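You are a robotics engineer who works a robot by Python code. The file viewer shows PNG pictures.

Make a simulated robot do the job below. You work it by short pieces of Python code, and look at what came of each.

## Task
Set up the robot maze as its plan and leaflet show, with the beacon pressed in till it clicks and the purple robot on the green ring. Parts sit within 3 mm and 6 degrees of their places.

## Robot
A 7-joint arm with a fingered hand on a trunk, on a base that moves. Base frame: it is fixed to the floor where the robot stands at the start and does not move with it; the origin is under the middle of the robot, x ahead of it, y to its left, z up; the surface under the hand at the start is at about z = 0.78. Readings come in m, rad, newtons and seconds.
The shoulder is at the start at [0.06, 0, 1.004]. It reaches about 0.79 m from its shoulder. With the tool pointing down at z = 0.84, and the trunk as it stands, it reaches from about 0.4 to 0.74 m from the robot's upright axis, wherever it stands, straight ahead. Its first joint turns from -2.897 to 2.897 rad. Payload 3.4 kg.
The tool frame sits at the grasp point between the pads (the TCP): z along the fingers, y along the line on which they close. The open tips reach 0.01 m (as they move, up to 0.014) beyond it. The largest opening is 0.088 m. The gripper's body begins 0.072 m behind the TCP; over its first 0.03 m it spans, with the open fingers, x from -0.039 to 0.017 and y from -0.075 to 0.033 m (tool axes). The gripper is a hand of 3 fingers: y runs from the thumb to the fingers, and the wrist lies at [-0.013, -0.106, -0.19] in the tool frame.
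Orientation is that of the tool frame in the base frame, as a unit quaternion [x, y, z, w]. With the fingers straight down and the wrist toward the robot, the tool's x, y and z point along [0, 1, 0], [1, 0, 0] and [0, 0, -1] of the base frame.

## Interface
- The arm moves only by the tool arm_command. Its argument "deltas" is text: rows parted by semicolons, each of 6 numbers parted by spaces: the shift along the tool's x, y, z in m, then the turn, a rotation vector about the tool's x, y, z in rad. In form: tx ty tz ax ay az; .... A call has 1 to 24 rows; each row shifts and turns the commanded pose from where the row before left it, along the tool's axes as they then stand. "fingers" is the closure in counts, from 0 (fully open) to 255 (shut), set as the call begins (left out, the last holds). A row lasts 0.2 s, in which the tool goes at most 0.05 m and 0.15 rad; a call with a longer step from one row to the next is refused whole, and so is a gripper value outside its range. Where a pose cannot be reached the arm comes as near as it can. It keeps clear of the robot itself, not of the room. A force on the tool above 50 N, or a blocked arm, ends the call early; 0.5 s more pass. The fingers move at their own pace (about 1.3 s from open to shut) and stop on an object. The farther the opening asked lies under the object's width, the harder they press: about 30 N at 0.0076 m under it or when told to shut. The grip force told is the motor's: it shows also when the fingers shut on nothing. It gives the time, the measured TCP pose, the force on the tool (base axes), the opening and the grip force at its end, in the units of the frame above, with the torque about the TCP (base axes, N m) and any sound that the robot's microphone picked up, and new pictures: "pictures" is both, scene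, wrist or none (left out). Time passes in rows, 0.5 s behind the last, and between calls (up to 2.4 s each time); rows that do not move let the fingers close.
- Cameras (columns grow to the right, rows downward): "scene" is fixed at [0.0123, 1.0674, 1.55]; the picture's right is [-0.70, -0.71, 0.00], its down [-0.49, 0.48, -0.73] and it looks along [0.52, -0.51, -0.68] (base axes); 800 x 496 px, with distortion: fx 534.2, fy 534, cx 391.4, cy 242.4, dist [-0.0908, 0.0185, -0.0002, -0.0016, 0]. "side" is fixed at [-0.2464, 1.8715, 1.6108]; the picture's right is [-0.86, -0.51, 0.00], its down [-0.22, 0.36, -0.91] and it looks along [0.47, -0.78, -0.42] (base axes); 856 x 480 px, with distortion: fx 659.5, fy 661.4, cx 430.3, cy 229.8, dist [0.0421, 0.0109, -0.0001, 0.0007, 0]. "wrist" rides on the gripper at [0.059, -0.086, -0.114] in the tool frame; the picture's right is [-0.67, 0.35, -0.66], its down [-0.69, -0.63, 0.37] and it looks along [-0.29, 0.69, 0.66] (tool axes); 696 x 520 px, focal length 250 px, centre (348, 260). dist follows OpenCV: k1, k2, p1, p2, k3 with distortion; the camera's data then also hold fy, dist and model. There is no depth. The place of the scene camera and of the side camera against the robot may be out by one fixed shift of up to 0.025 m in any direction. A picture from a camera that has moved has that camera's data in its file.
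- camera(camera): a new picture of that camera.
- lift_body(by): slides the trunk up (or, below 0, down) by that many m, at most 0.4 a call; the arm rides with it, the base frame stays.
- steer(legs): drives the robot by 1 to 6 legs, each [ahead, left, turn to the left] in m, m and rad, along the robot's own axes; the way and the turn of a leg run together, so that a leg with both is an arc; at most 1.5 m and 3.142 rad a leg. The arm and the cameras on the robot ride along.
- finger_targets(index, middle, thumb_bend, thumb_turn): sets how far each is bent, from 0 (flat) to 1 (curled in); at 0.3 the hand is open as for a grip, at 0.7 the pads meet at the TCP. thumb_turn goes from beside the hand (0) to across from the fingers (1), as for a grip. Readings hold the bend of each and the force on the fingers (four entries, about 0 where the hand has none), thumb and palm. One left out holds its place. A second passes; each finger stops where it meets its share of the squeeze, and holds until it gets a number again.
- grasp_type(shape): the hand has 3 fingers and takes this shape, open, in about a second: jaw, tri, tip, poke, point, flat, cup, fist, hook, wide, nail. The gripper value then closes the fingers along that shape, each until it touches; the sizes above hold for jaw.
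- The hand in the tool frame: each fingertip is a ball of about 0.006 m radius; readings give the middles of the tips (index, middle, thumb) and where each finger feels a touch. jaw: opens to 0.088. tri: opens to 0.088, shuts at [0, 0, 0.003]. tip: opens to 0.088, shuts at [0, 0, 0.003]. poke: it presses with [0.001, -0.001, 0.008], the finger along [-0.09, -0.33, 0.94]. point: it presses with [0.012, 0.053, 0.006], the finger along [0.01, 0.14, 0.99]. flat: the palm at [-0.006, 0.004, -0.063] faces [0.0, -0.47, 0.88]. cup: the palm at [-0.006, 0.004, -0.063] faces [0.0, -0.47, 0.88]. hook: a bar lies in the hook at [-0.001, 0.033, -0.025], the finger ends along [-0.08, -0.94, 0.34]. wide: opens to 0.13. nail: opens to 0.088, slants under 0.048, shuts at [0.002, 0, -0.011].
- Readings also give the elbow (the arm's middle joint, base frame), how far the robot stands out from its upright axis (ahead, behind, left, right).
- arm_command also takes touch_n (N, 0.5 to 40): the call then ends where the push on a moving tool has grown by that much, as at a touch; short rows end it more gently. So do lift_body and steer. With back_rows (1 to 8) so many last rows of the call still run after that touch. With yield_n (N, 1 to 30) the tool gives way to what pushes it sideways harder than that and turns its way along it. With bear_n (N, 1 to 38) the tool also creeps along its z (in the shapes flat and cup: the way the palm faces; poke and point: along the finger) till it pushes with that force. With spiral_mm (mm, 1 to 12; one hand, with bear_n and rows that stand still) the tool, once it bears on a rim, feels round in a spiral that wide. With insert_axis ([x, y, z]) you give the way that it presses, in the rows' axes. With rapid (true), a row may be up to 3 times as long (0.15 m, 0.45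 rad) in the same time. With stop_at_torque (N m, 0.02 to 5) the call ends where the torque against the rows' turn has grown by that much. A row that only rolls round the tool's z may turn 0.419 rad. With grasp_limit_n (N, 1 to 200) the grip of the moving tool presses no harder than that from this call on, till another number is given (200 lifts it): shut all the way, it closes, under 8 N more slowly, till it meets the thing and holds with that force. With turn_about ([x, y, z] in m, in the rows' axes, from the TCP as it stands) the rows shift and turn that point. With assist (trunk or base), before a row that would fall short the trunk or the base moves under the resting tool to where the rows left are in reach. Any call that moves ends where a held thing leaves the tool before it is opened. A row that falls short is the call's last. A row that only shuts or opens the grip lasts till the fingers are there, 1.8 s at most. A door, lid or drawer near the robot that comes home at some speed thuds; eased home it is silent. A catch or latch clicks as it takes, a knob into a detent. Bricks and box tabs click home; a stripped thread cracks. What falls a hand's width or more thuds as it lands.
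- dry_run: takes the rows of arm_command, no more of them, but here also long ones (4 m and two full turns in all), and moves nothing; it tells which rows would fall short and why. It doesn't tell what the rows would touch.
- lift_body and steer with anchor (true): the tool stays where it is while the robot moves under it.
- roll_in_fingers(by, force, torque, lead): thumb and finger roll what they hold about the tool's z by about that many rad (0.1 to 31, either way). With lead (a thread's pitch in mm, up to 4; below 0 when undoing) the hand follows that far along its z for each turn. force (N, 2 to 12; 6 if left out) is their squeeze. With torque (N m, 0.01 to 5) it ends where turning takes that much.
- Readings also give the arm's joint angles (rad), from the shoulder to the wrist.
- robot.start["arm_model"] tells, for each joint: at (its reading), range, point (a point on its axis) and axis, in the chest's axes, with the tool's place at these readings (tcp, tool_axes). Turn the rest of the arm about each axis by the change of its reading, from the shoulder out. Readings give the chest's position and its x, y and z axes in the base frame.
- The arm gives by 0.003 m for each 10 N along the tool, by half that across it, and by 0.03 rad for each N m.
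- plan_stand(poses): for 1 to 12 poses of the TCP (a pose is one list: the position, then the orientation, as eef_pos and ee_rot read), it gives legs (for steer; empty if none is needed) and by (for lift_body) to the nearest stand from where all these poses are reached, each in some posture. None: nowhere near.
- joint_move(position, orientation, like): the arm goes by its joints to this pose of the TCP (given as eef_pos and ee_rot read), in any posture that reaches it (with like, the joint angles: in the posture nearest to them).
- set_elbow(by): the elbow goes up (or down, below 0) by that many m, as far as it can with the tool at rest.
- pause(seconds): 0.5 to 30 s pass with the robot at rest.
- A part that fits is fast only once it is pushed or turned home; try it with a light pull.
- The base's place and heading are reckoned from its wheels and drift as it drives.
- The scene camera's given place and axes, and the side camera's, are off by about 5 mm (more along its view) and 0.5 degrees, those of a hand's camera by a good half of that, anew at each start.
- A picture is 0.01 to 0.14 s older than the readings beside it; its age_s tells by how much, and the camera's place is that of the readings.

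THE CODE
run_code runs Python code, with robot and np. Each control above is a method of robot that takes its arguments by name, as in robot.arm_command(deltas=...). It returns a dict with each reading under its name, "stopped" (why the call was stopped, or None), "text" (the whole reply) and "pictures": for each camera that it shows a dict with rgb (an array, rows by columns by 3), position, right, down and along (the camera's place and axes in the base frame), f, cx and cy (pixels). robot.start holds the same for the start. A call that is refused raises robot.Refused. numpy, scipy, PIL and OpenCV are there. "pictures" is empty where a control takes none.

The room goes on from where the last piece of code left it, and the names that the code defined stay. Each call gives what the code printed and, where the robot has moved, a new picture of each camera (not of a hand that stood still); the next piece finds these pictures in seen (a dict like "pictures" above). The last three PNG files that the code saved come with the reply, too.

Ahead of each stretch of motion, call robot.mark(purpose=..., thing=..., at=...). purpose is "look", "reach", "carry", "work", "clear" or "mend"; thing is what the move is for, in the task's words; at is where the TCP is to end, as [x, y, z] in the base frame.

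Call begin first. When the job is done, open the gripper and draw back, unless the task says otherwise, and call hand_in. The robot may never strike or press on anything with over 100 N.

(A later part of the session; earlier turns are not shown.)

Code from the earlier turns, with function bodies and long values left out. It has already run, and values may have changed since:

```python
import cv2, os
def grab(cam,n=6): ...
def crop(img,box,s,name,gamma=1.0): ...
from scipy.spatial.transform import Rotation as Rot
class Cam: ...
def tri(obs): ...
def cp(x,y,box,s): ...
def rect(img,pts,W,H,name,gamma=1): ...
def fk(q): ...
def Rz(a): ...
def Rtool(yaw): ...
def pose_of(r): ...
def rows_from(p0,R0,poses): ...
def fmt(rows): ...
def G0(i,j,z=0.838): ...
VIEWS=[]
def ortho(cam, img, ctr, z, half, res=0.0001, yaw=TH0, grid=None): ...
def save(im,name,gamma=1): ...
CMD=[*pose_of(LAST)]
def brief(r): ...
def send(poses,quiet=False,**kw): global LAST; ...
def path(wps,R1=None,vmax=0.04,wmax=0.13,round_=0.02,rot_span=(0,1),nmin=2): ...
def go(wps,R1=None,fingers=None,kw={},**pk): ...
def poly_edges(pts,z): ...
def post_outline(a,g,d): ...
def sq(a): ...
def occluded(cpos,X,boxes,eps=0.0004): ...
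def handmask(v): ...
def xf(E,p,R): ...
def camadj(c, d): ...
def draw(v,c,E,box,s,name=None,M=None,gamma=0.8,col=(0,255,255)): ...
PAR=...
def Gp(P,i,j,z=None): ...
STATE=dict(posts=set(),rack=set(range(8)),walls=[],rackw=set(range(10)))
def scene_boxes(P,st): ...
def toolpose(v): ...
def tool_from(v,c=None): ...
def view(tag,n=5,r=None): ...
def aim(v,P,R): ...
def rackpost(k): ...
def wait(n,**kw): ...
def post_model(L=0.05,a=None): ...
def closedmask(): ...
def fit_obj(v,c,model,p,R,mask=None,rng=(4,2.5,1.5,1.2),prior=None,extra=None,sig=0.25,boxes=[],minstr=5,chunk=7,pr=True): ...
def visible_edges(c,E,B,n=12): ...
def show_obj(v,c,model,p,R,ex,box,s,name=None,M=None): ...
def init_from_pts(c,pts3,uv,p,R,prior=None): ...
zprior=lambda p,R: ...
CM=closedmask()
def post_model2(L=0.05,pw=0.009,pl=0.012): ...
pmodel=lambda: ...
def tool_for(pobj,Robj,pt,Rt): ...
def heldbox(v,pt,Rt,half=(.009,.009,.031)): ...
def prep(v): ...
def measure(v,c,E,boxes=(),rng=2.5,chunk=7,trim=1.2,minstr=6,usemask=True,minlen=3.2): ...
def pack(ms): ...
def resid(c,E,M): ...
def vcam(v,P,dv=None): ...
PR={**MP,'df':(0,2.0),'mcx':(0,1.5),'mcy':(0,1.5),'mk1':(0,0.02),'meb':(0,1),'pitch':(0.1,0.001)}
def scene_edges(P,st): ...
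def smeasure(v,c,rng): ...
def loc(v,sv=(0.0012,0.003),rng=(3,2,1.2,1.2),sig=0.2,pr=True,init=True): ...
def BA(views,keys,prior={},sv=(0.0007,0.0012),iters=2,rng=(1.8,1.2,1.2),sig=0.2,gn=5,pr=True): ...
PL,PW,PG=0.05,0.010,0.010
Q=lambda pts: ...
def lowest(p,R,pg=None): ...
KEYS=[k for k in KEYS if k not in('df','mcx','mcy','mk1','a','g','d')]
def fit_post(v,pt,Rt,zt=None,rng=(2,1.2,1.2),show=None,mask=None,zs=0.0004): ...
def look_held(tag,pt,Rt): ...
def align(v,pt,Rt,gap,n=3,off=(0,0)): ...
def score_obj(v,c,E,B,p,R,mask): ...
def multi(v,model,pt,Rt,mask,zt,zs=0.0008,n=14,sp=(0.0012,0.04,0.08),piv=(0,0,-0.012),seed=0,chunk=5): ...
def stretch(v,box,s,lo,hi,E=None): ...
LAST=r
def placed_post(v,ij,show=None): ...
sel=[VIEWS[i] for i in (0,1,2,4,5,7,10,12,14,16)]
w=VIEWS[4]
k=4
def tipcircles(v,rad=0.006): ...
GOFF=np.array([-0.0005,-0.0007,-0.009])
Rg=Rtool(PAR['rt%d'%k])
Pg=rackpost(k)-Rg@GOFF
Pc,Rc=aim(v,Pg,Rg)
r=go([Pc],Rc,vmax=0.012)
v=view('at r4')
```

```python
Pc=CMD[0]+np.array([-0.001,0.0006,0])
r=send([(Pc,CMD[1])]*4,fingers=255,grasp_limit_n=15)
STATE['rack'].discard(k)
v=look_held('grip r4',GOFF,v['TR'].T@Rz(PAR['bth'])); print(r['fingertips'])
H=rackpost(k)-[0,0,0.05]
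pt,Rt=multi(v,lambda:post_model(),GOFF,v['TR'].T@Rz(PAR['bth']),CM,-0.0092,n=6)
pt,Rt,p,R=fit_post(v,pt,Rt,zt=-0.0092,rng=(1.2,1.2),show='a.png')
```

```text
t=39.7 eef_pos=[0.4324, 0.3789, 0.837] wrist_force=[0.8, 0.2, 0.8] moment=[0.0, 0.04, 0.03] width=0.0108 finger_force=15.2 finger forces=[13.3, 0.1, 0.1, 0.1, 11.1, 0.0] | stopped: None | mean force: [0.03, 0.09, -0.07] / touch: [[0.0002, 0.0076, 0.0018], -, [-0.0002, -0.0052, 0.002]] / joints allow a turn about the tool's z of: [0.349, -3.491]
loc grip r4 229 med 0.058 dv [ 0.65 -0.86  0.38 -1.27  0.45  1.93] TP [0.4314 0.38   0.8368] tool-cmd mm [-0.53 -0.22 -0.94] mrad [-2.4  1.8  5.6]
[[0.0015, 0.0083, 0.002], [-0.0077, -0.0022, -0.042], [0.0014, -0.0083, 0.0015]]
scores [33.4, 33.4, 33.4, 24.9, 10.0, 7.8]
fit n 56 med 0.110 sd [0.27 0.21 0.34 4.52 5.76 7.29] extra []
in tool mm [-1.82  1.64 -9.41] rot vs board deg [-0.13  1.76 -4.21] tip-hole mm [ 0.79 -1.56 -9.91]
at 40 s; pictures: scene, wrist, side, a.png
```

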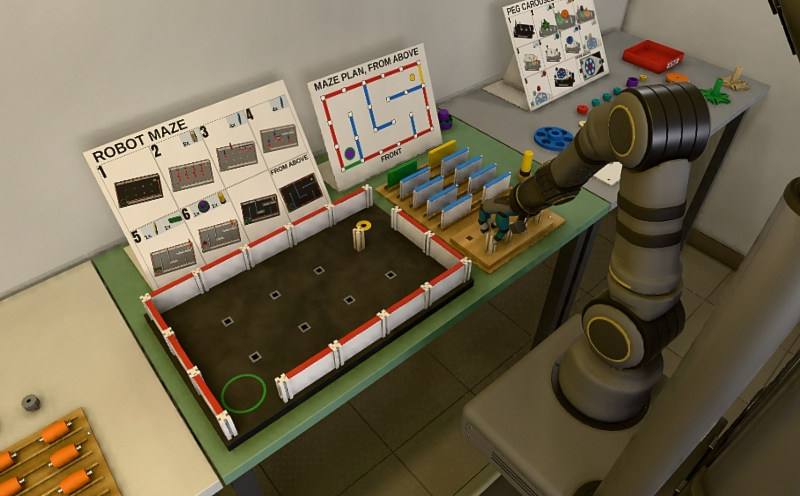

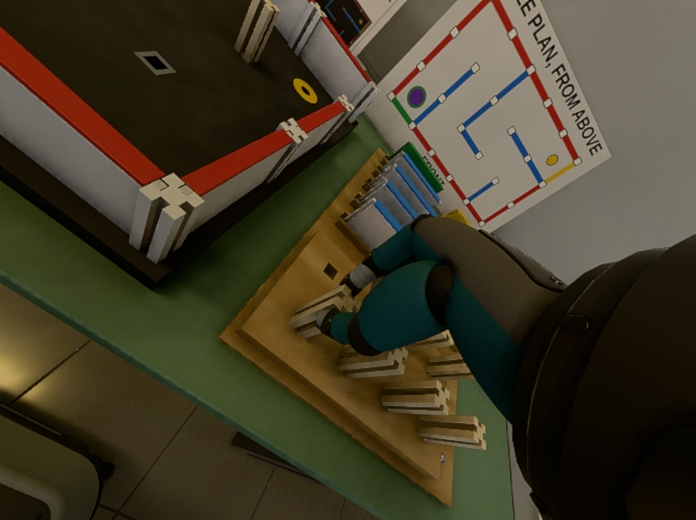

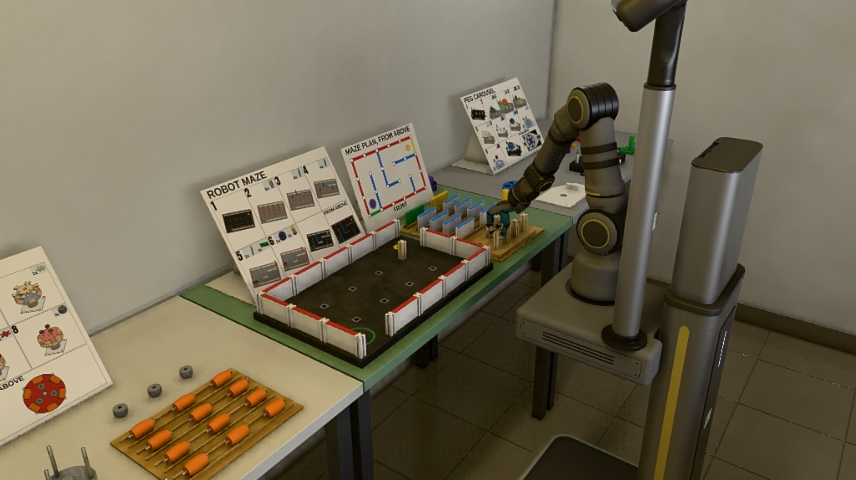

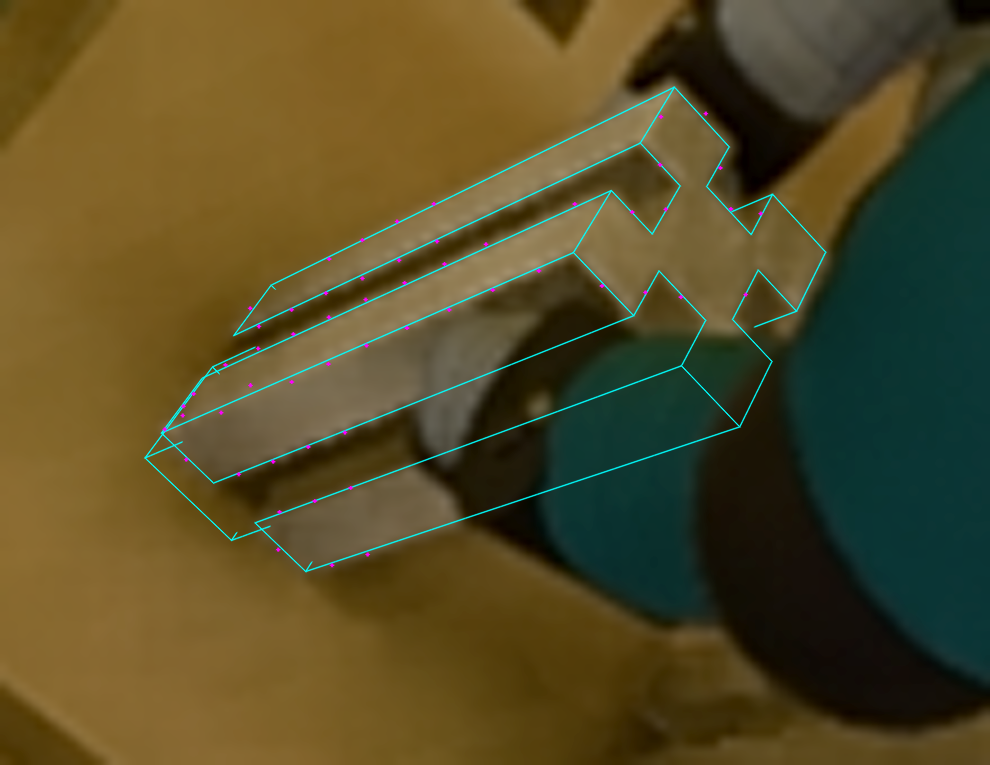

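```python
def carry_post(v,pt,Rt,ij,name,gap=0.009):
    global H
    H=Gp(PAR,*ij)
    robot.mark(purpose='carry',thing=name,at=[H[0],H[1],0.837])
    P1=CMD[0].copy(); R1=CMD[1].copy()
    Pc,Rc=tool_for(H+[0,0,PL+PG+gap],Rz(PAR['bth']),pt,Rt); Pc=Pc+np.array([0.001,-0.0005,0.0003])
    ps=[(P1+[0,0,dz],R1) for dz in (0.004,0.013)]
    CMD[0]=ps[-1][0]
    ps+=path([np.r_[P1[:2],0.926],np.r_[Pc[:2],0.926],Pc],Rc,round_=0.022,rot_span=(0.15,0.75),vmax=0.042)[1:]
    CMD[0]=P1
    return send(ps)
r=carry_post(v,pt,Rt,(4,1),'second post')
v=look_held('hover 41',pt,Rt); print(r['fingertips'])
pt,Rt=multi(v,pmodel,pt,Rt,CM,-0.0093,n=8)
fit_post(v,pt,Rt,rng=(1.2,1.2))
pt,Rt,p,R=fit_post(v,pt,Rt,zt=-0.0093,rng=(1.2,1.2),show='a.png')
```

```text
t=42.7 eef_pos=[0.524, 0.5673, 0.8561] wrist_force=[-0.3, 0.5, 0.9] moment=[-0.01, 0.0, 0.0] width=0.0042 finger_force=14.5 finger forces=[20.7, 0.0, 0.0, 0.1, 15.2, 0.1] | stopped: None | touch: [[-0.0001, 0.0075, 0.0053], -, [-0.0023, -0.0049, 0.0015]] / joints allow a turn about the tool's z of: [0.0, 0.0]
loc hover 41 266 med 0.061 dv [-0.29 -0.23  0.44  0.81  0.19 -0.64] TP [0.5237 0.567  0.856 ] tool-cmd mm [-2.   -1.58 -0.2 ] mrad [-0.9  0.5  2.1]
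[[0.001, 0.0068, 0.0026], [-0.0071, -0.0018, -0.0491], [-0.0025, -0.0057, 0.0012]]
scores [15.1, 11.7, 10.8, 9.7, 9.4, 8.9]
fit n 39 med 0.150 sd [0.99 0.6  1.13 5.38 7.66 6.38] extra []
in tool mm [  0.86  -1.27 -11.48] rot vs board deg [-7.87 -1.3   1.96] tip-hole mm [-2.45 -7.57 11.67]
fit n 42 med 0.162 sd [0.37 0.23 0.37 3.99 5.42 6.34] extra []
in tool mm [-0.23  0.45 -9.48] rot vs board deg [-7.37 -0.6   2.02] tip-hole mm [-1.41 -8.16  9.64]
at 43 s; pictures: scene, wrist, side, a.png
```

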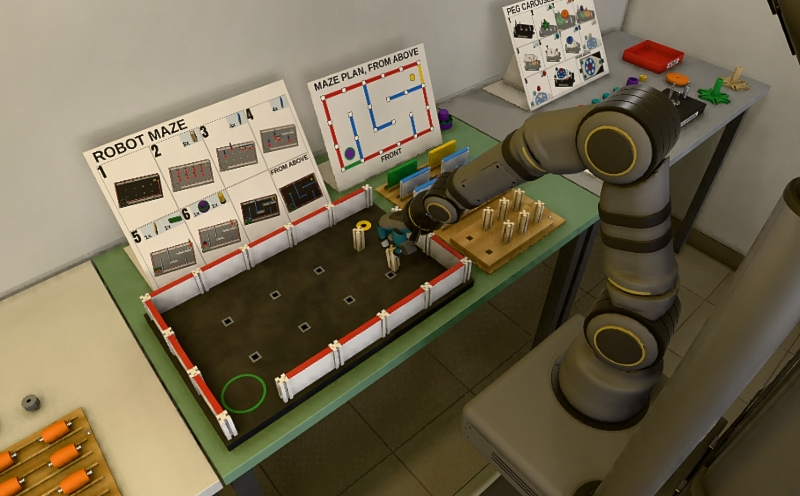

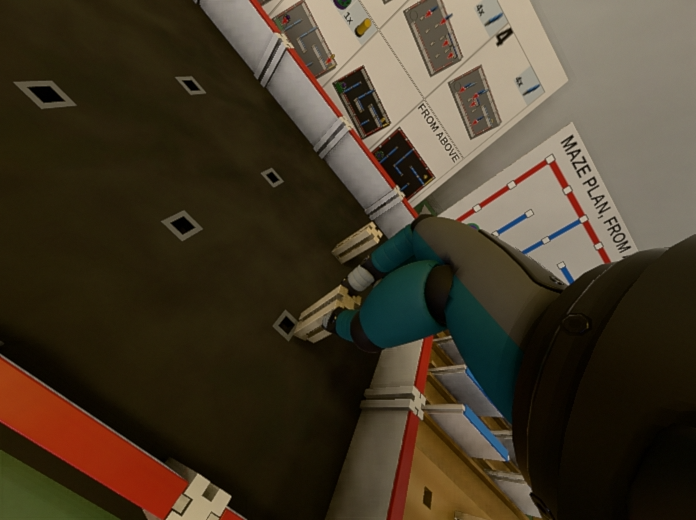

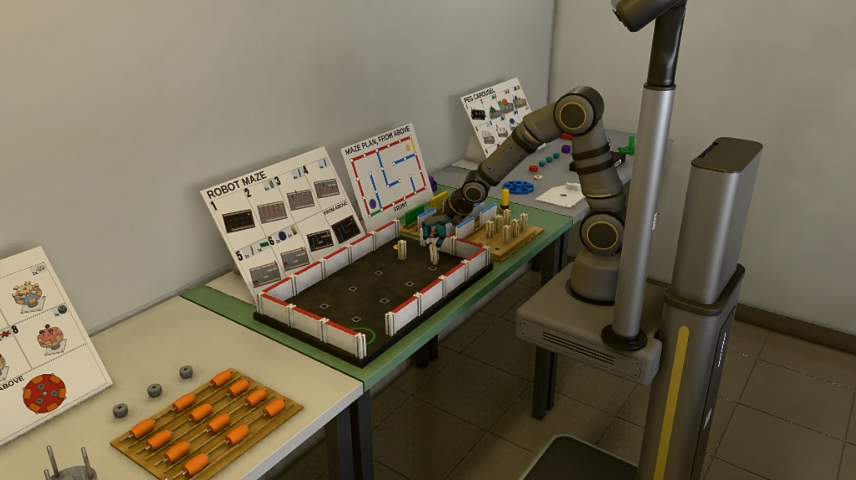

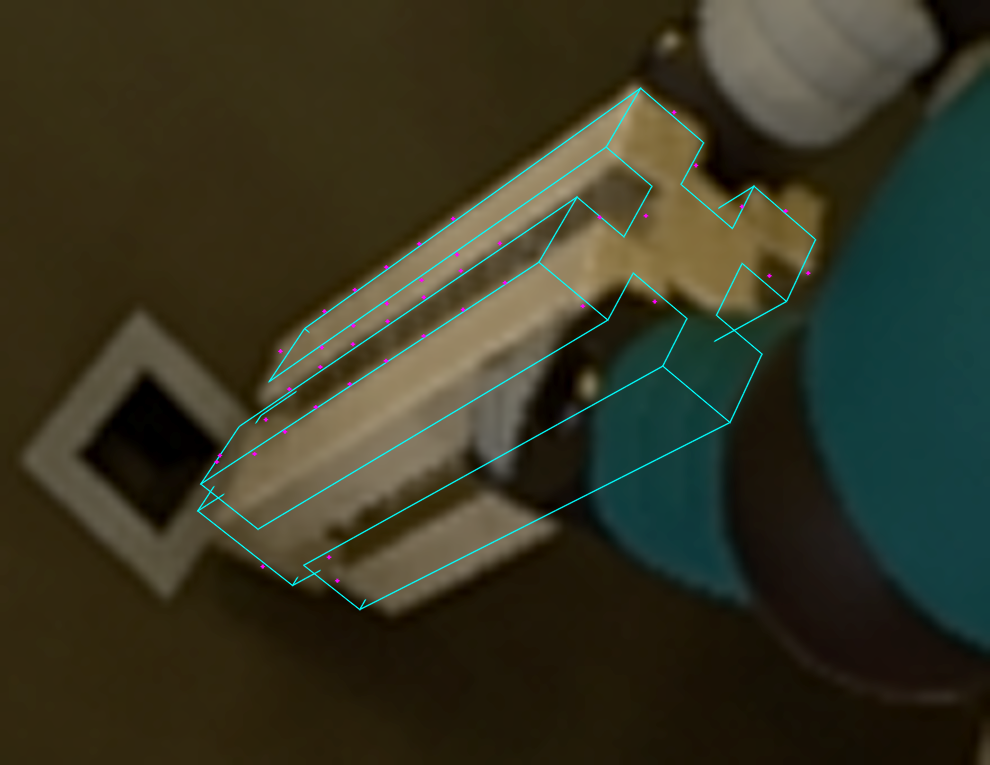

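```python
print(r['text'])
def thumbmask(v):
    m=np.zeros((520,696),np.uint8)
    Q=lambda pts:np.array([cp(x,y,(270,275),9) for x,y in pts])
    cv2.fillPoly(m,[np.round(Q([(455,470),(465,385),(545,305),(610,280),(680,285),(750,312),(800,305),(825,215),(990,40),(1300,40),(1300,900),(800,730),(600,565),(490,495)])).astype(np.int32)],1)
    return m
m3=thumbmask(v)
Rt0=v['TR'].T@Rot.from_rotvec(np.radians([-9,0,15])).as_matrix()@Rz(PAR['bth'])
pt,Rt=multi(v,pmodel,np.array([-0.002,0.0015,-0.0095]),Rt0,m3,-0.0093,n=24,sp=(0.0012,0.05,0.12))
fit_post(v,pt,Rt,rng=(1.2,1.2),mask=m3)
pt,Rt,p,R=fit_post(v,pt,Rt,zt=-0.0093,rng=(1.2,1.2),mask=m3,show='a.png')
```

```text
t: 42.7
eef_pos: [0.524, 0.5673, 0.8561]
ee_rot: [0.708, 0.706, 0.011, 0.01]
wrist_force: [-0.3, 0.5, 0.9]
moment: [-0.01, 0.0, 0.0]
width: 0.0042
finger_force: 14.5
shape: tip
bend: [0.7, 1.0, 0.69, 1.0]
finger forces: [20.7, 0.0, 0.0, 0.1, 15.2, 0.1]
fingertips: [[0.001, 0.0068, 0.0026], [-0.0071, -0.0018, -0.0491], [-0.0025, -0.0057, 0.0012]]
touch: [[-0.0001, 0.0075, 0.0053], -, [-0.0023, -0.0049, 0.0015]]
joint angles: [-0.239, 0.192, -0.106, 2.232, -0.284, 0.047, 0.337]
elbow: [0.1792, 0.5477, 1.2576]
joints allow a turn about the tool's z of: [0.0, 0.0]
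trunk travel left (down, up): [-0.478, 0.112]
robot x, y, heading: [0.0429, 0.5421, -0.086]
stands out: [0.515, 0.245, 0.269, 0.263]
chest position: [0.0397, 0.5444, 1.0052]
chest axes: [[0.9962, -0.0876, 0.0003], [0.0876, 0.9962, -0.0006], [-0.0003, 0.0007, 1.0]]
scores [46.1, 46.1, 46.1, 46.1, 46.1, 46.1]
fit n 65 med 0.066 sd [0.54 0.31 0.59 2.69 5.6  5.55] extra []
in tool mm [-1.78  2.06 -9.47] rot vs board deg [-6.52  1.96 15.18] tip-hole mm [-1.7  -9.03  9.59]
fit n 65 med 0.067 sd [0.31 0.18 0.33 2.41 4.04 5.49] extra []
in tool mm [-1.84  2.17 -9.34] rot vs board deg [-6.49  2.01 15.2 ] tip-hole mm [-1.64 -9.07  9.47]
at 43 s; pictures: a.png
```

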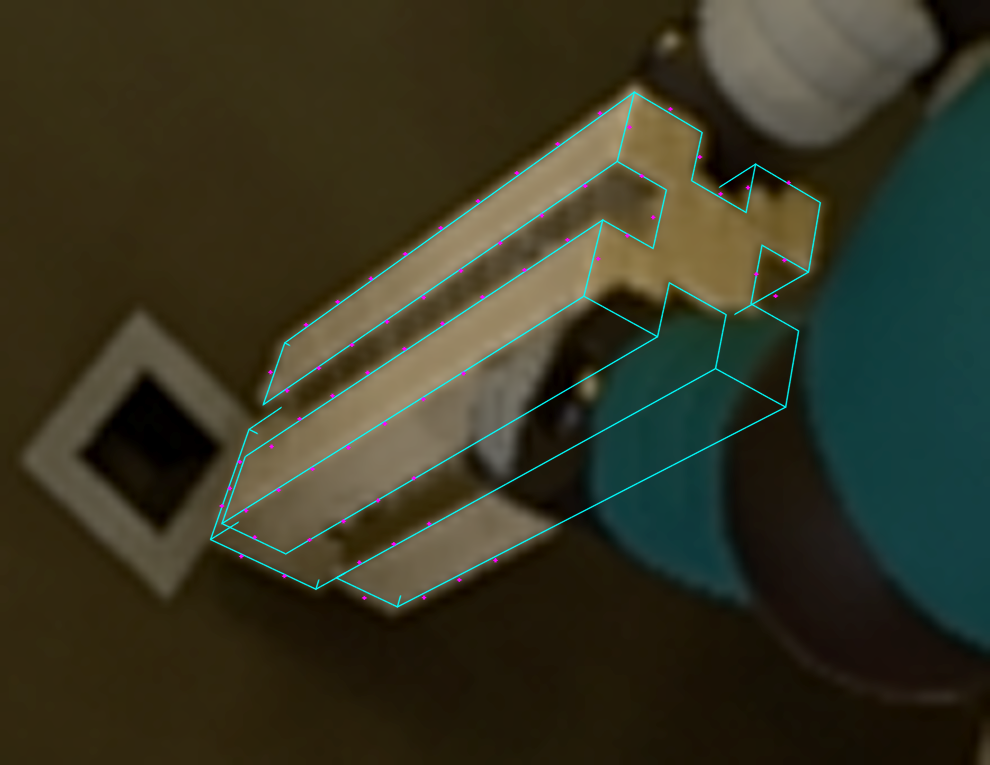

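```python
def swing(v,pt,Rt,gaps,ss,**kw):
    p,R=v['TP']+v['TR']@pt,v['TR']@Rt; ps=[]
    rv=Rot.from_matrix(Rz(PAR['bth'])@R.T).as_rotvec(); tip=p+R@[0,0,-PL-PG]
    for s,dz in zip(ss,gaps):
        Ro=Rot.from_rotvec(rv*s).as_matrix()@R; tp=tip+(H-tip)*s; tp[2]=H[2]+dz
        ps.append(aim(v,*tool_for(tp+Ro@[0,0,PL+PG],Ro,pt,Rt)))
    return send(ps,**kw)
r=swing(v,pt,Rt,[.0095,.009,.008,.007,.006,.005],[.08,.3,.55,.8,.95,1],grasp_limit_n=8)
print(r['fingertips'],r['joint angles'])
v=look_held('near 41',pt,Rt)
pt,Rt=multi(v,pmodel,pt,Rt,m3,-0.0093,n=16,sp=(0.0012,0.05,0.12))
fit_post(v,pt,Rt,rng=(1.2,1.2),mask=m3)
pt,Rt,p,R=fit_post(v,pt,Rt,zt=-0.0093,rng=(1.2,1.2),mask=m3,show='a.png')
```

```text
t=44.3 eef_pos=[0.5261, 0.5729, 0.853] wrist_force=[0.8, -0.3, -0.2] moment=[-0.03, -0.01, -0.01] width=0.0046 finger_force=7.7 finger forces=[13.9, 0.0, 0.0, 0.0, 10.4, 0.0] | stopped: None | touch: [[0.0006, 0.007, 0.0041], -, [-0.0033, -0.0049, 0.0007]] / joints allow a turn about the tool's z of: [3.142, 0.0]
[[0.0008, 0.0061, 0.0032], [-0.0071, -0.0018, -0.0491], [-0.0033, -0.0065, 0.0018]] [-0.874, 0.262, -0.721, 2.258, -0.182, 0.002, 0.635]
loc near 41 211 med 0.059 dv [-0.32 -0.14  1.3  -1.19  0.97  0.01] TP [0.5259 0.5721 0.8523] tool-cmd mm [-1.22 -0.   -0.17] mrad [-0.   0.8  4. ]
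scores [44.7, 44.7, 44.7, 44.7, 44.7, 44.7]
fit n 60 med 0.052 sd [0.48 0.38 0.61 3.61 4.85 6.08] extra []
in tool mm [-1.86  1.69 -9.24] rot vs board deg [-0.51 -0.65  1.9 ] tip-hole mm [1.01 1.17 4.9 ]
fit n 60 med 0.053 sd [0.28 0.22 0.34 2.92 3.47 5.92] extra []
in tool mm [-1.84  1.65 -9.28] rot vs board deg [-0.52 -0.66  1.89] tip-hole mm [0.99 1.19 4.94]
at 44 s; pictures: scene, wrist, side, a.png
```

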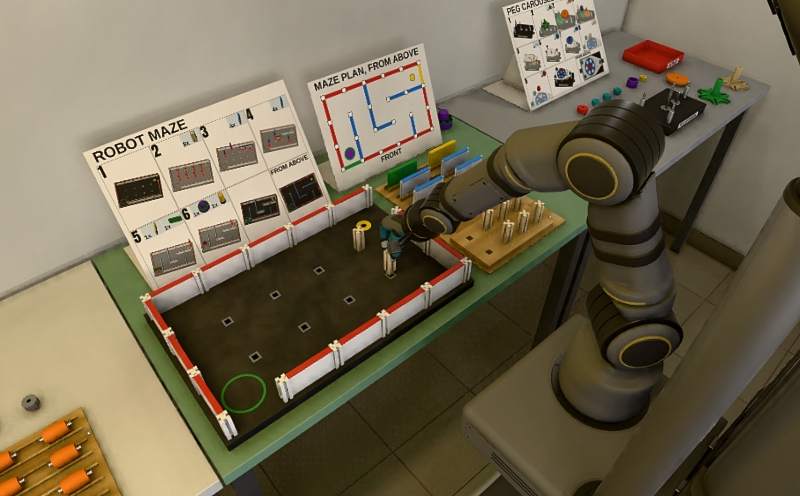

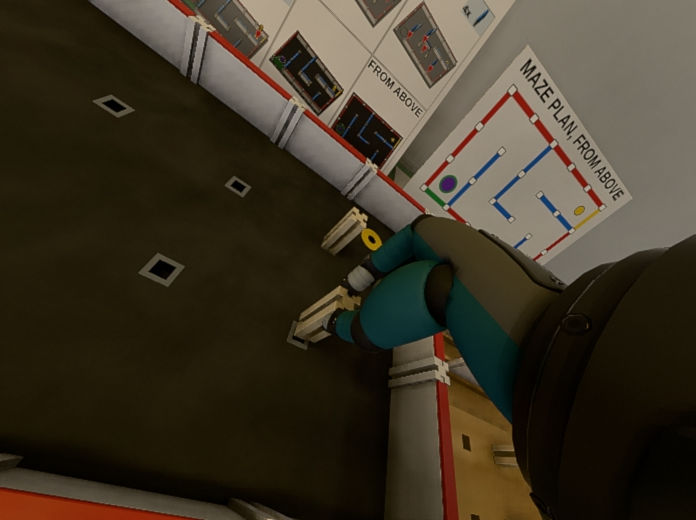

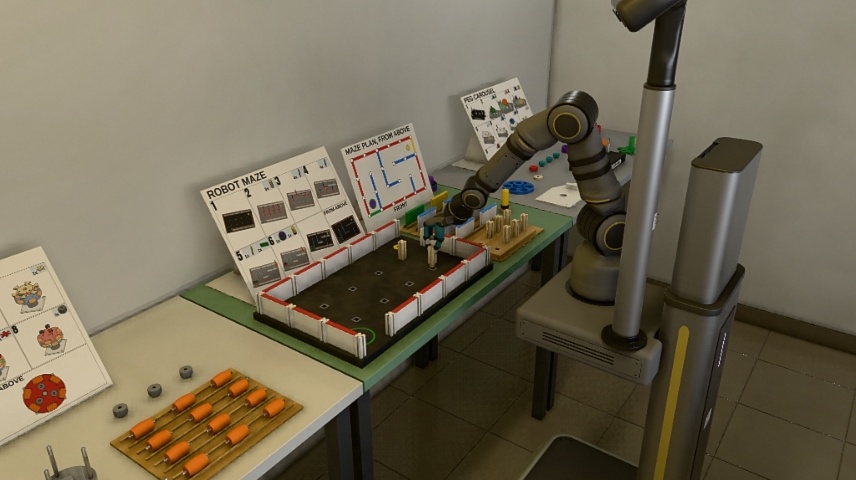

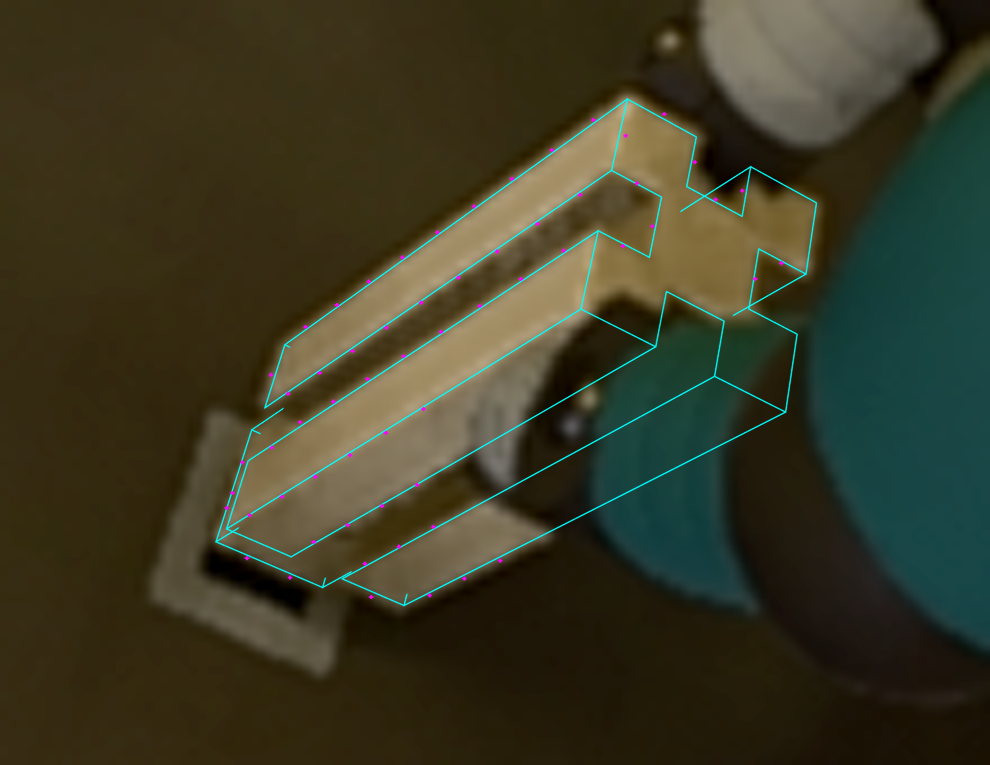

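```python
def refit(tag,mask,zt,n=5,show='a.png'):
    global v,pt,Rt,p,R
    v=look_held(tag,pt,Rt)
    pt,Rt=multi(v,pmodel,pt,Rt,mask,zt,n=n)
    pt,Rt,p,R=fit_post(v,pt,Rt,zt=zt,rng=(1.2,1.2),mask=mask,show=show)
    return (p+R@[0,0,-PL-PG]-H), Rot.from_matrix(R@Rz(PAR['bth']).T).as_rotvec()
r=swing(v,pt,Rt,[.0035,.002,.0012],[.6,1,1]); print(r['joint angles'])
e,er=refit('mouth 41',m3,-0.0093)
```

```text
t=45.1 eef_pos=[0.5263, 0.5714, 0.8496] wrist_force=[0.4, -0.8, -0.1] moment=[-0.02, 0.04, 0.0] width=0.0047 finger_force=7.9 finger forces=[14.0, 0.1, 0.0, 0.1, 10.4, 0.0] | stopped: None | touch: [[-0.0003, 0.0069, 0.0039], -, [-0.0032, -0.0054, 0.0007]] / joints allow a turn about the tool's z of: [3.142, 0.0]
[-0.897, 0.278, -0.744, 2.251, -0.161, 0.014, 0.656]
loc mouth 41 208 med 0.053 dv [-0.04 -0.47  0.2  -0.74  1.89 -0.36] TP [0.5258 0.5712 0.8496] tool-cmd mm [-1.12  0.72  0.85] mrad [-0.7 -0.6  3.4]
scores [44.4, 44.4, 44.4, 44.4, 13.8]
fit n 60 med 0.061 sd [0.26 0.22 0.34 3.02 3.37 5.96] extra []
in tool mm [-1.84  1.67 -9.27] rot vs board deg [-0.14 -0.14 -0.05] tip-hole mm [0.25 0.57 2.21]
at 45 s; pictures: scene, wrist, side, a.png
```

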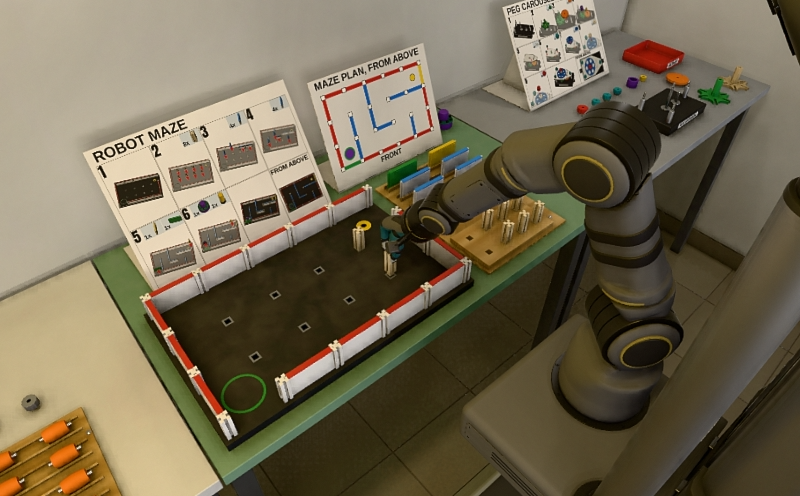

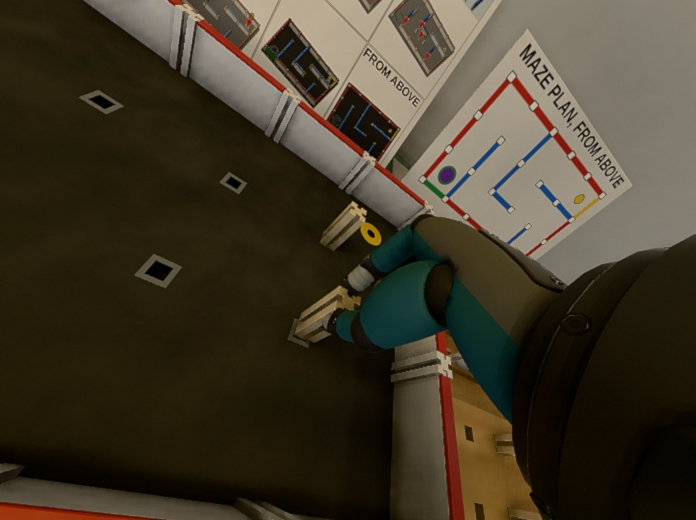

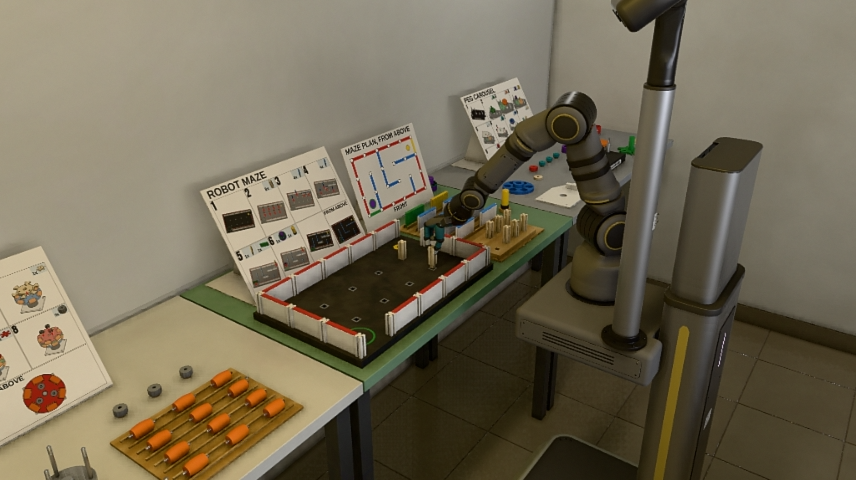

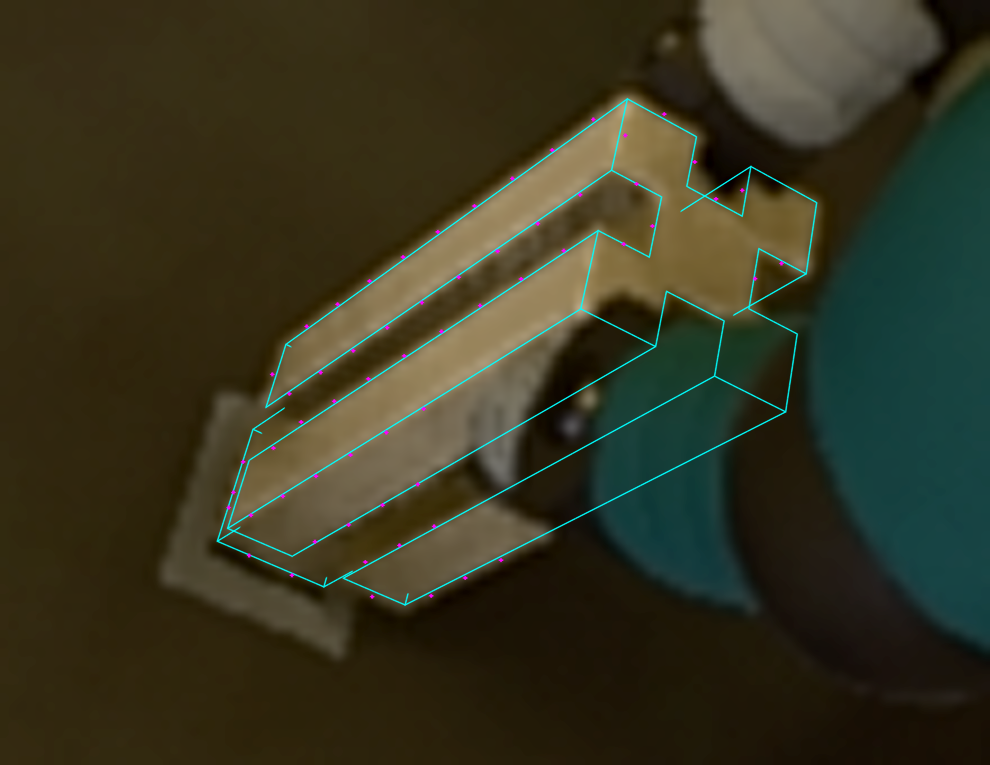

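```python
def dip(e,depth=0.002,gain=1.0,touch=2.5):
    Pc=CMD[0]-gain*np.array([e[0],e[1],0]); z0=e[2]
    zs=[min(z0,max(z0-0.001,0.0009)),0.0004,-0.0004,-0.0012,-depth,-depth,-depth]
    return send([(Pc+[0,0,min(z,z0)-z0],CMD[1]) for z in zs],touch_n=touch)
r=dip(e)
e,er=refit('dip 41',m3,-0.0093)
```

```text
t=47.2 eef_pos=[0.5262, 0.5717, 0.8453] wrist_force=[-1.3, -0.5, 0.8] moment=[-0.01, 0.01, 0.0] width=0.0047 finger_force=7.6 finger forces=[13.9, 0.0, 0.0, 0.0, 10.5, 0.1] | stopped: stopped in row 7: the force on the tool changed by as much as was asked; the commanded pose now lies on the row's line, as far along as the tool got | mean force: [0.25, -0.31, 1.93] / touch: [[0.0002, 0.007, 0.0039], -, [-0.0045, -0.0044, 0.0014]] / joints allow a turn about the tool's z of: [3.142, 0.0] / stopped in row 7: the force on the tool changed by as much as was asked; the commanded pose now lies on the row's line, as far along as the tool got
loc dip 41 205 med 0.055 dv [-0.97 -0.81 -0.45 -0.8   1.36 -0.89] TP [0.5259 0.5711 0.8459] tool-cmd mm [-0.7   1.2   1.38] mrad [-0.2 -0.5  2.1]
scores [43.0, 43.0, 43.0, 43.0, 36.2]
fit n 61 med 0.067 sd [0.26 0.23 0.34 3.58 4.28 5.62] extra []
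in tool mm [-1.97  1.65 -9.44] rot vs board deg [-0.65  0.02  2.05] tip-hole mm [ 0.18 -0.18 -1.32]
at 47 s; pictures: scene, wrist, side, a.png
```

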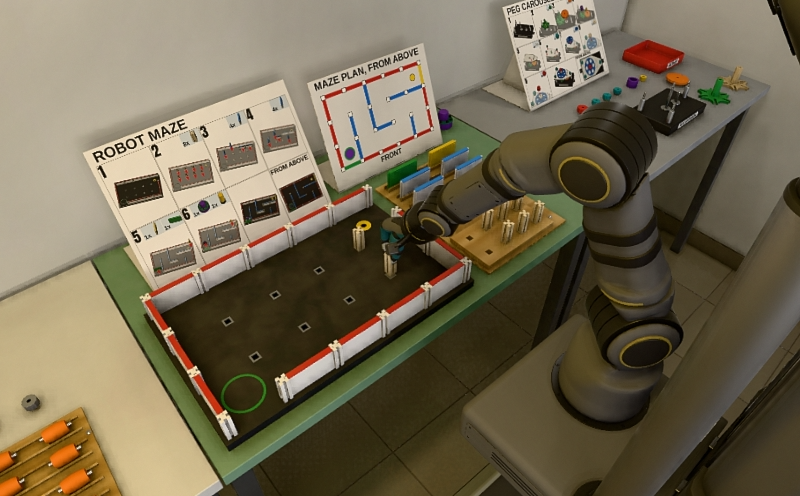

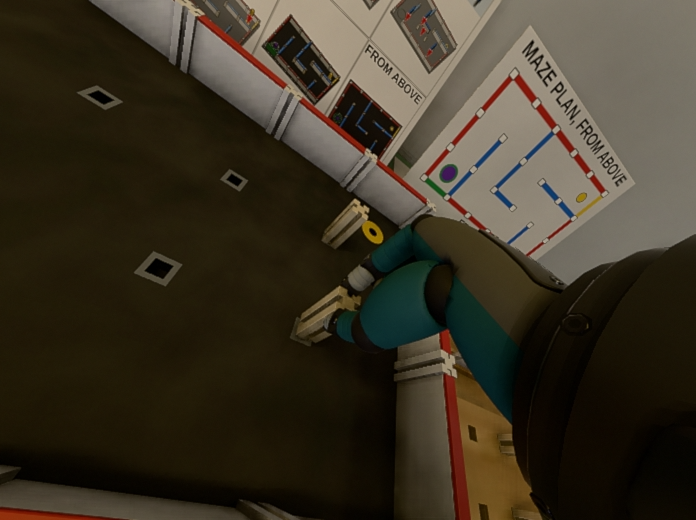

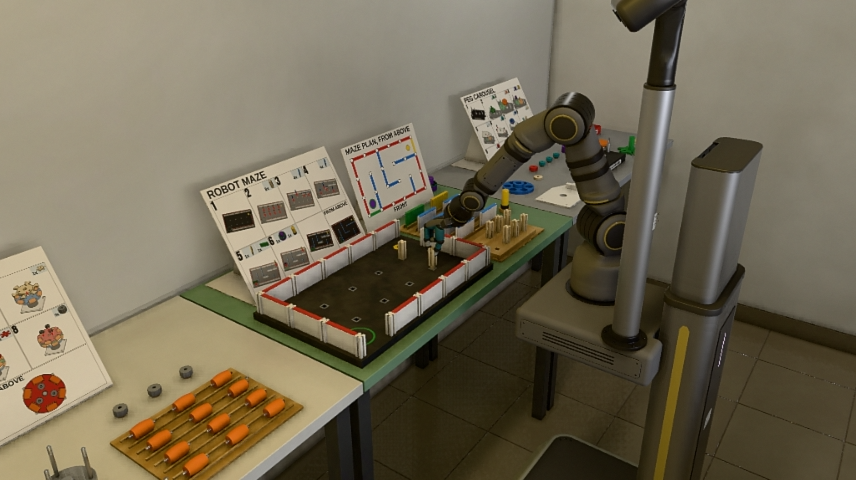

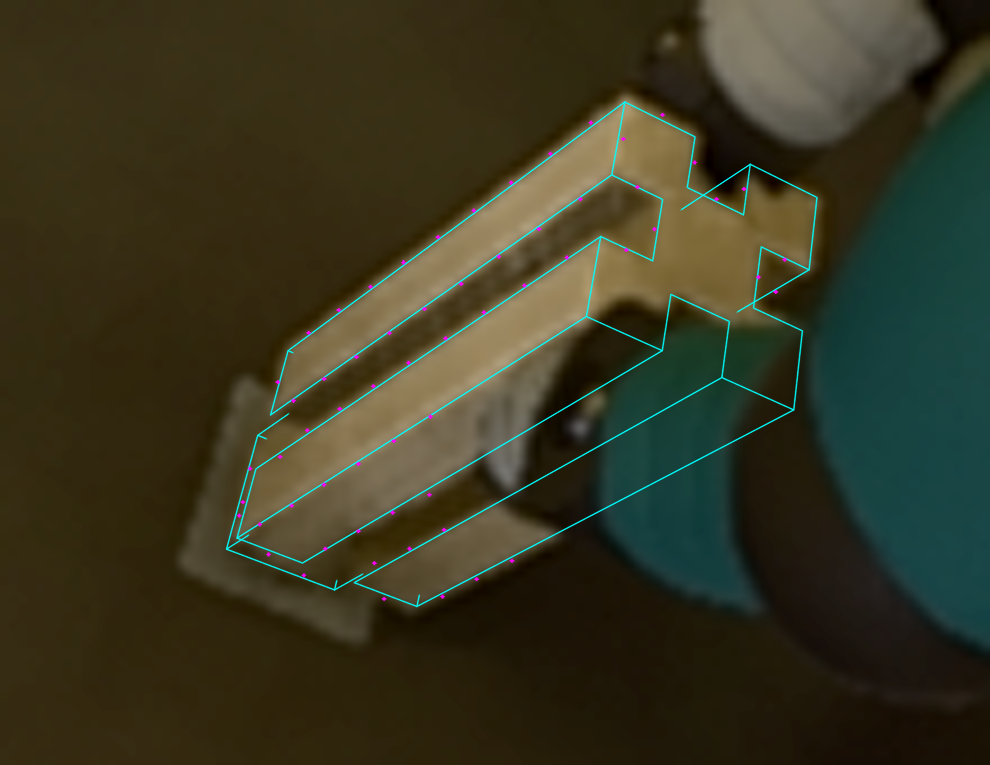

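```python
fit_post(v,pt,Rt,rng=(1.2,1.2),mask=m3)
so=xf(np.r_[poly_edges(sq(PAR['so']),0),poly_edges(sq(PAR['si']),0)],H,Rz(PAR['bth']))
save(np.vstack([np.hstack([stretch(w,(280,308,325,353),15,0,130,E) for w in VIEWS[-2:]]) for E in (None,so)]),'a.png')
print(LAST['text'])
```

```text
fit n 61 med 0.078 sd [0.44 0.38 0.6  4.24 5.39 5.61] extra []
in tool mm [-1.78  1.33 -9.8 ] rot vs board deg [-0.78 -0.15  2.03] tip-hole mm [ 0.1  -0.09 -0.94]
t: 47.2
eef_pos: [0.5262, 0.5717, 0.8453]
ee_rot: [0.804, 0.591, 0.061, -0.021]
wrist_force: [-1.3, -0.5, 0.8]
mean force: [0.25, -0.31, 1.93]
moment: [-0.01, 0.01, 0.0]
width: 0.0047
finger_force: 7.6
shape: tip
bend: [0.7, 1.0, 0.69, 1.0]
finger forces: [13.9, 0.0, 0.0, 0.0, 10.5, 0.1]
fingertips: [[0.0008, 0.0061, 0.0032], [-0.0071, -0.0018, -0.0491], [-0.0032, -0.0062, 0.0021]]
touch: [[0.0002, 0.007, 0.0039], -, [-0.0045, -0.0044, 0.0014]]
joint angles: [-0.881, 0.29, -0.728, 2.251, -0.157, 0.003, 0.658]
elbow: [0.1861, 0.5934, 1.2474]
joints allow a turn about the tool's z of: [3.142, 0.0]
trunk travel left (down, up): [-0.478, 0.112]
robot x, y, heading: [0.0429, 0.542, -0.086]
stands out: [0.512, 0.245, 0.269, 0.263]
chest position: [0.0396, 0.5445, 1.0052]
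chest axes: [[0.9962, -0.0876, 0.0004], [0.0876, 0.9962, -0.0007], [-0.0004, 0.0007, 1.0]]
stopped in row 7: the force on the tool changed by as much as was asked; the commanded pose now lies on the row's line, as far along as the tool got
at 47 s; pictures: a.png
```

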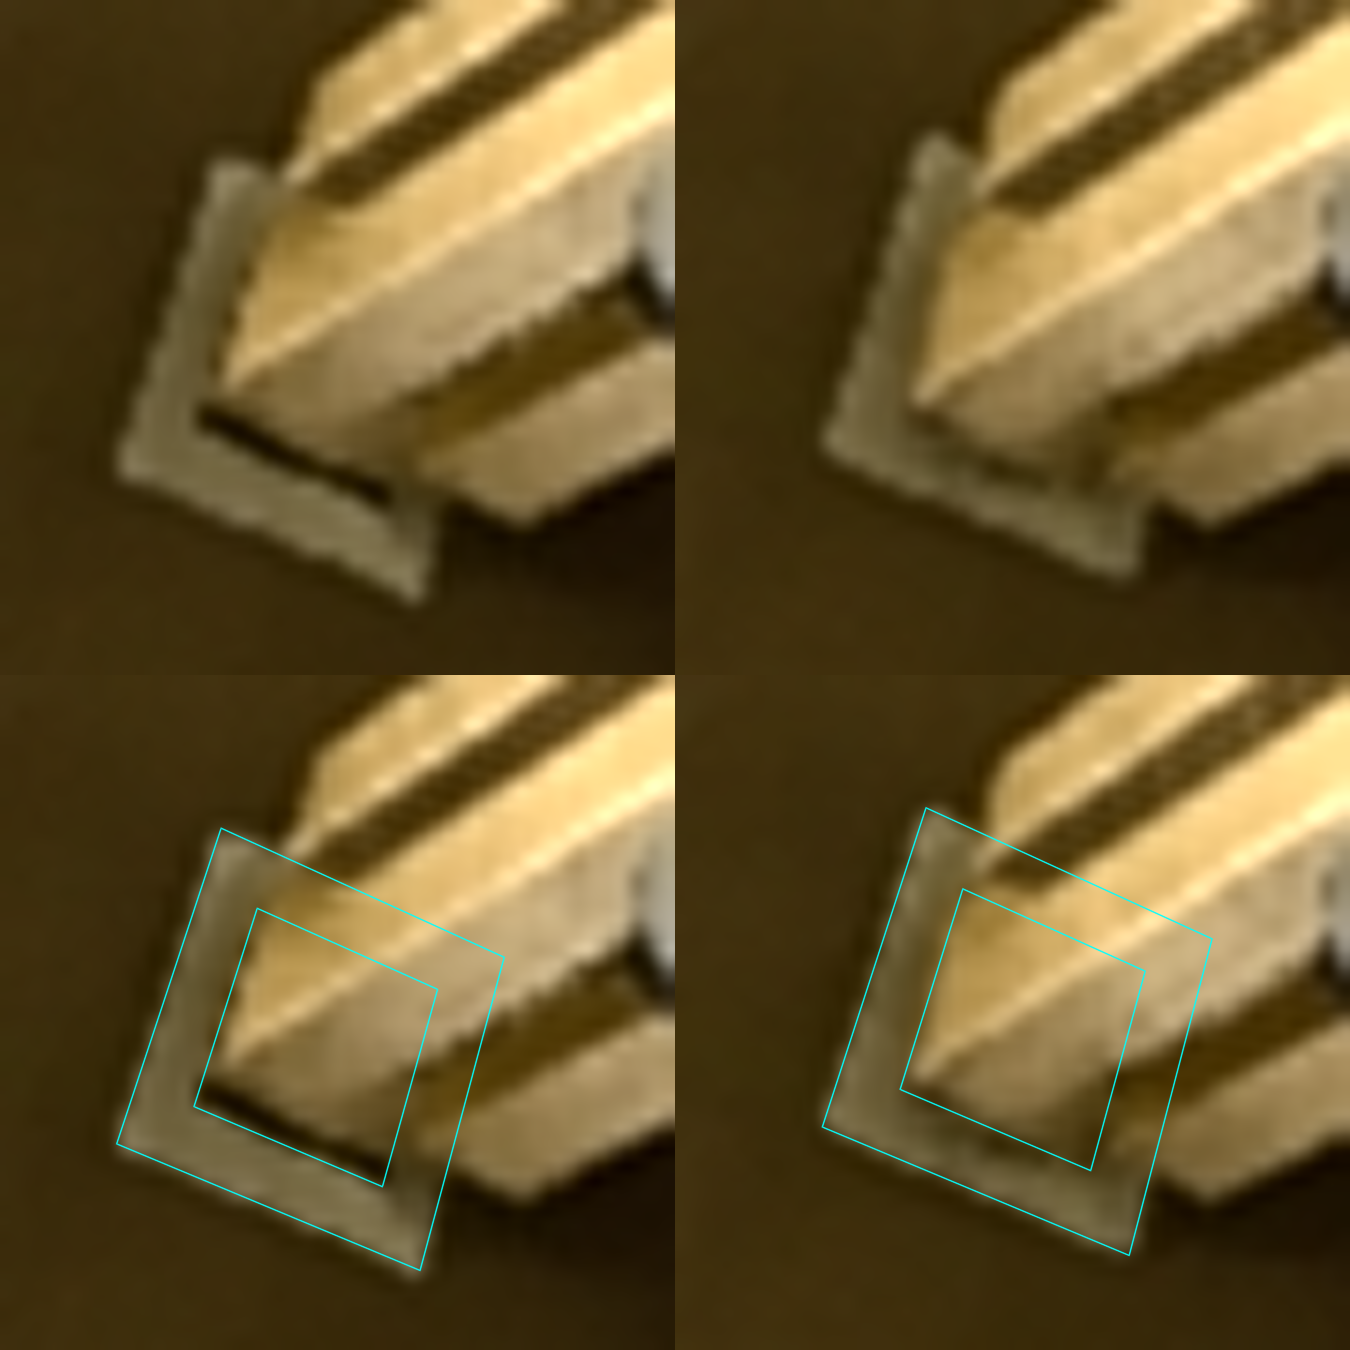

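```python
CMD[0]=CMD[0]+[0,0,0.0005]
P1=CMD[0].copy(); R1=Rz(-0.025)@CMD[1]; d=np.array([0.0001,-0.0006,0])
tipw=p+R@[0,0,-PL-PG]-v['TP']; d=d+(tipw-Rz(-0.025)@tipw)
r=send([(P1+[0,0,0.0015],CMD[1]),(P1+d+[0,0,0.002],R1),(P1+d+[0,0,0.0018],R1),(P1+d+[0,0,0.0009],R1),(P1+d,R1),(P1+d-[0,0,0.0008],R1),(P1+d-[0,0,0.0014],R1),(P1+d-[0,0,0.0014],R1),(P1+d-[0,0,0.0014],R1)],touch_n=3)
e,er=refit('dip 41b',m3,-0.0094)
```

```text
t=49.1 eef_pos=[0.5259, 0.5708, 0.8443] wrist_force=[0.1, 0.8, 0.2] moment=[-0.03, 0.03, 0.0] width=0.0047 finger_force=8.2 finger forces=[14.2, 0.1, 0.1, 0.1, 10.4, 0.1] | stopped: None | mean force: [0.3, 0.07, -0.34] / touch: [[-0.0003, 0.0067, 0.0036], -, [-0.0039, -0.0047, 0.0007]] / joints allow a turn about the tool's z of: [3.142, 0.0]
loc dip 41b 202 med 0.046 dv [-0.89 -0.27 -1.28 -0.21 -1.19 -0.81] TP [0.5262 0.5705 0.844 ] tool-cmd mm [-0.65  1.16  0.36] mrad [-1.1 -0.3  0.8]
scores [43.4, 43.4, 43.4, 38.1, 9.5]
fit n 61 med 0.075 sd [0.26 0.24 0.34 3.88 4.38 5.66] extra []
in tool mm [-2.    1.56 -9.46] rot vs board deg [-0.77 -0.24  0.92] tip-hole mm [ 0.54 -0.94 -3.21]
at 49 s; pictures: scene, wrist, side, a.png
```

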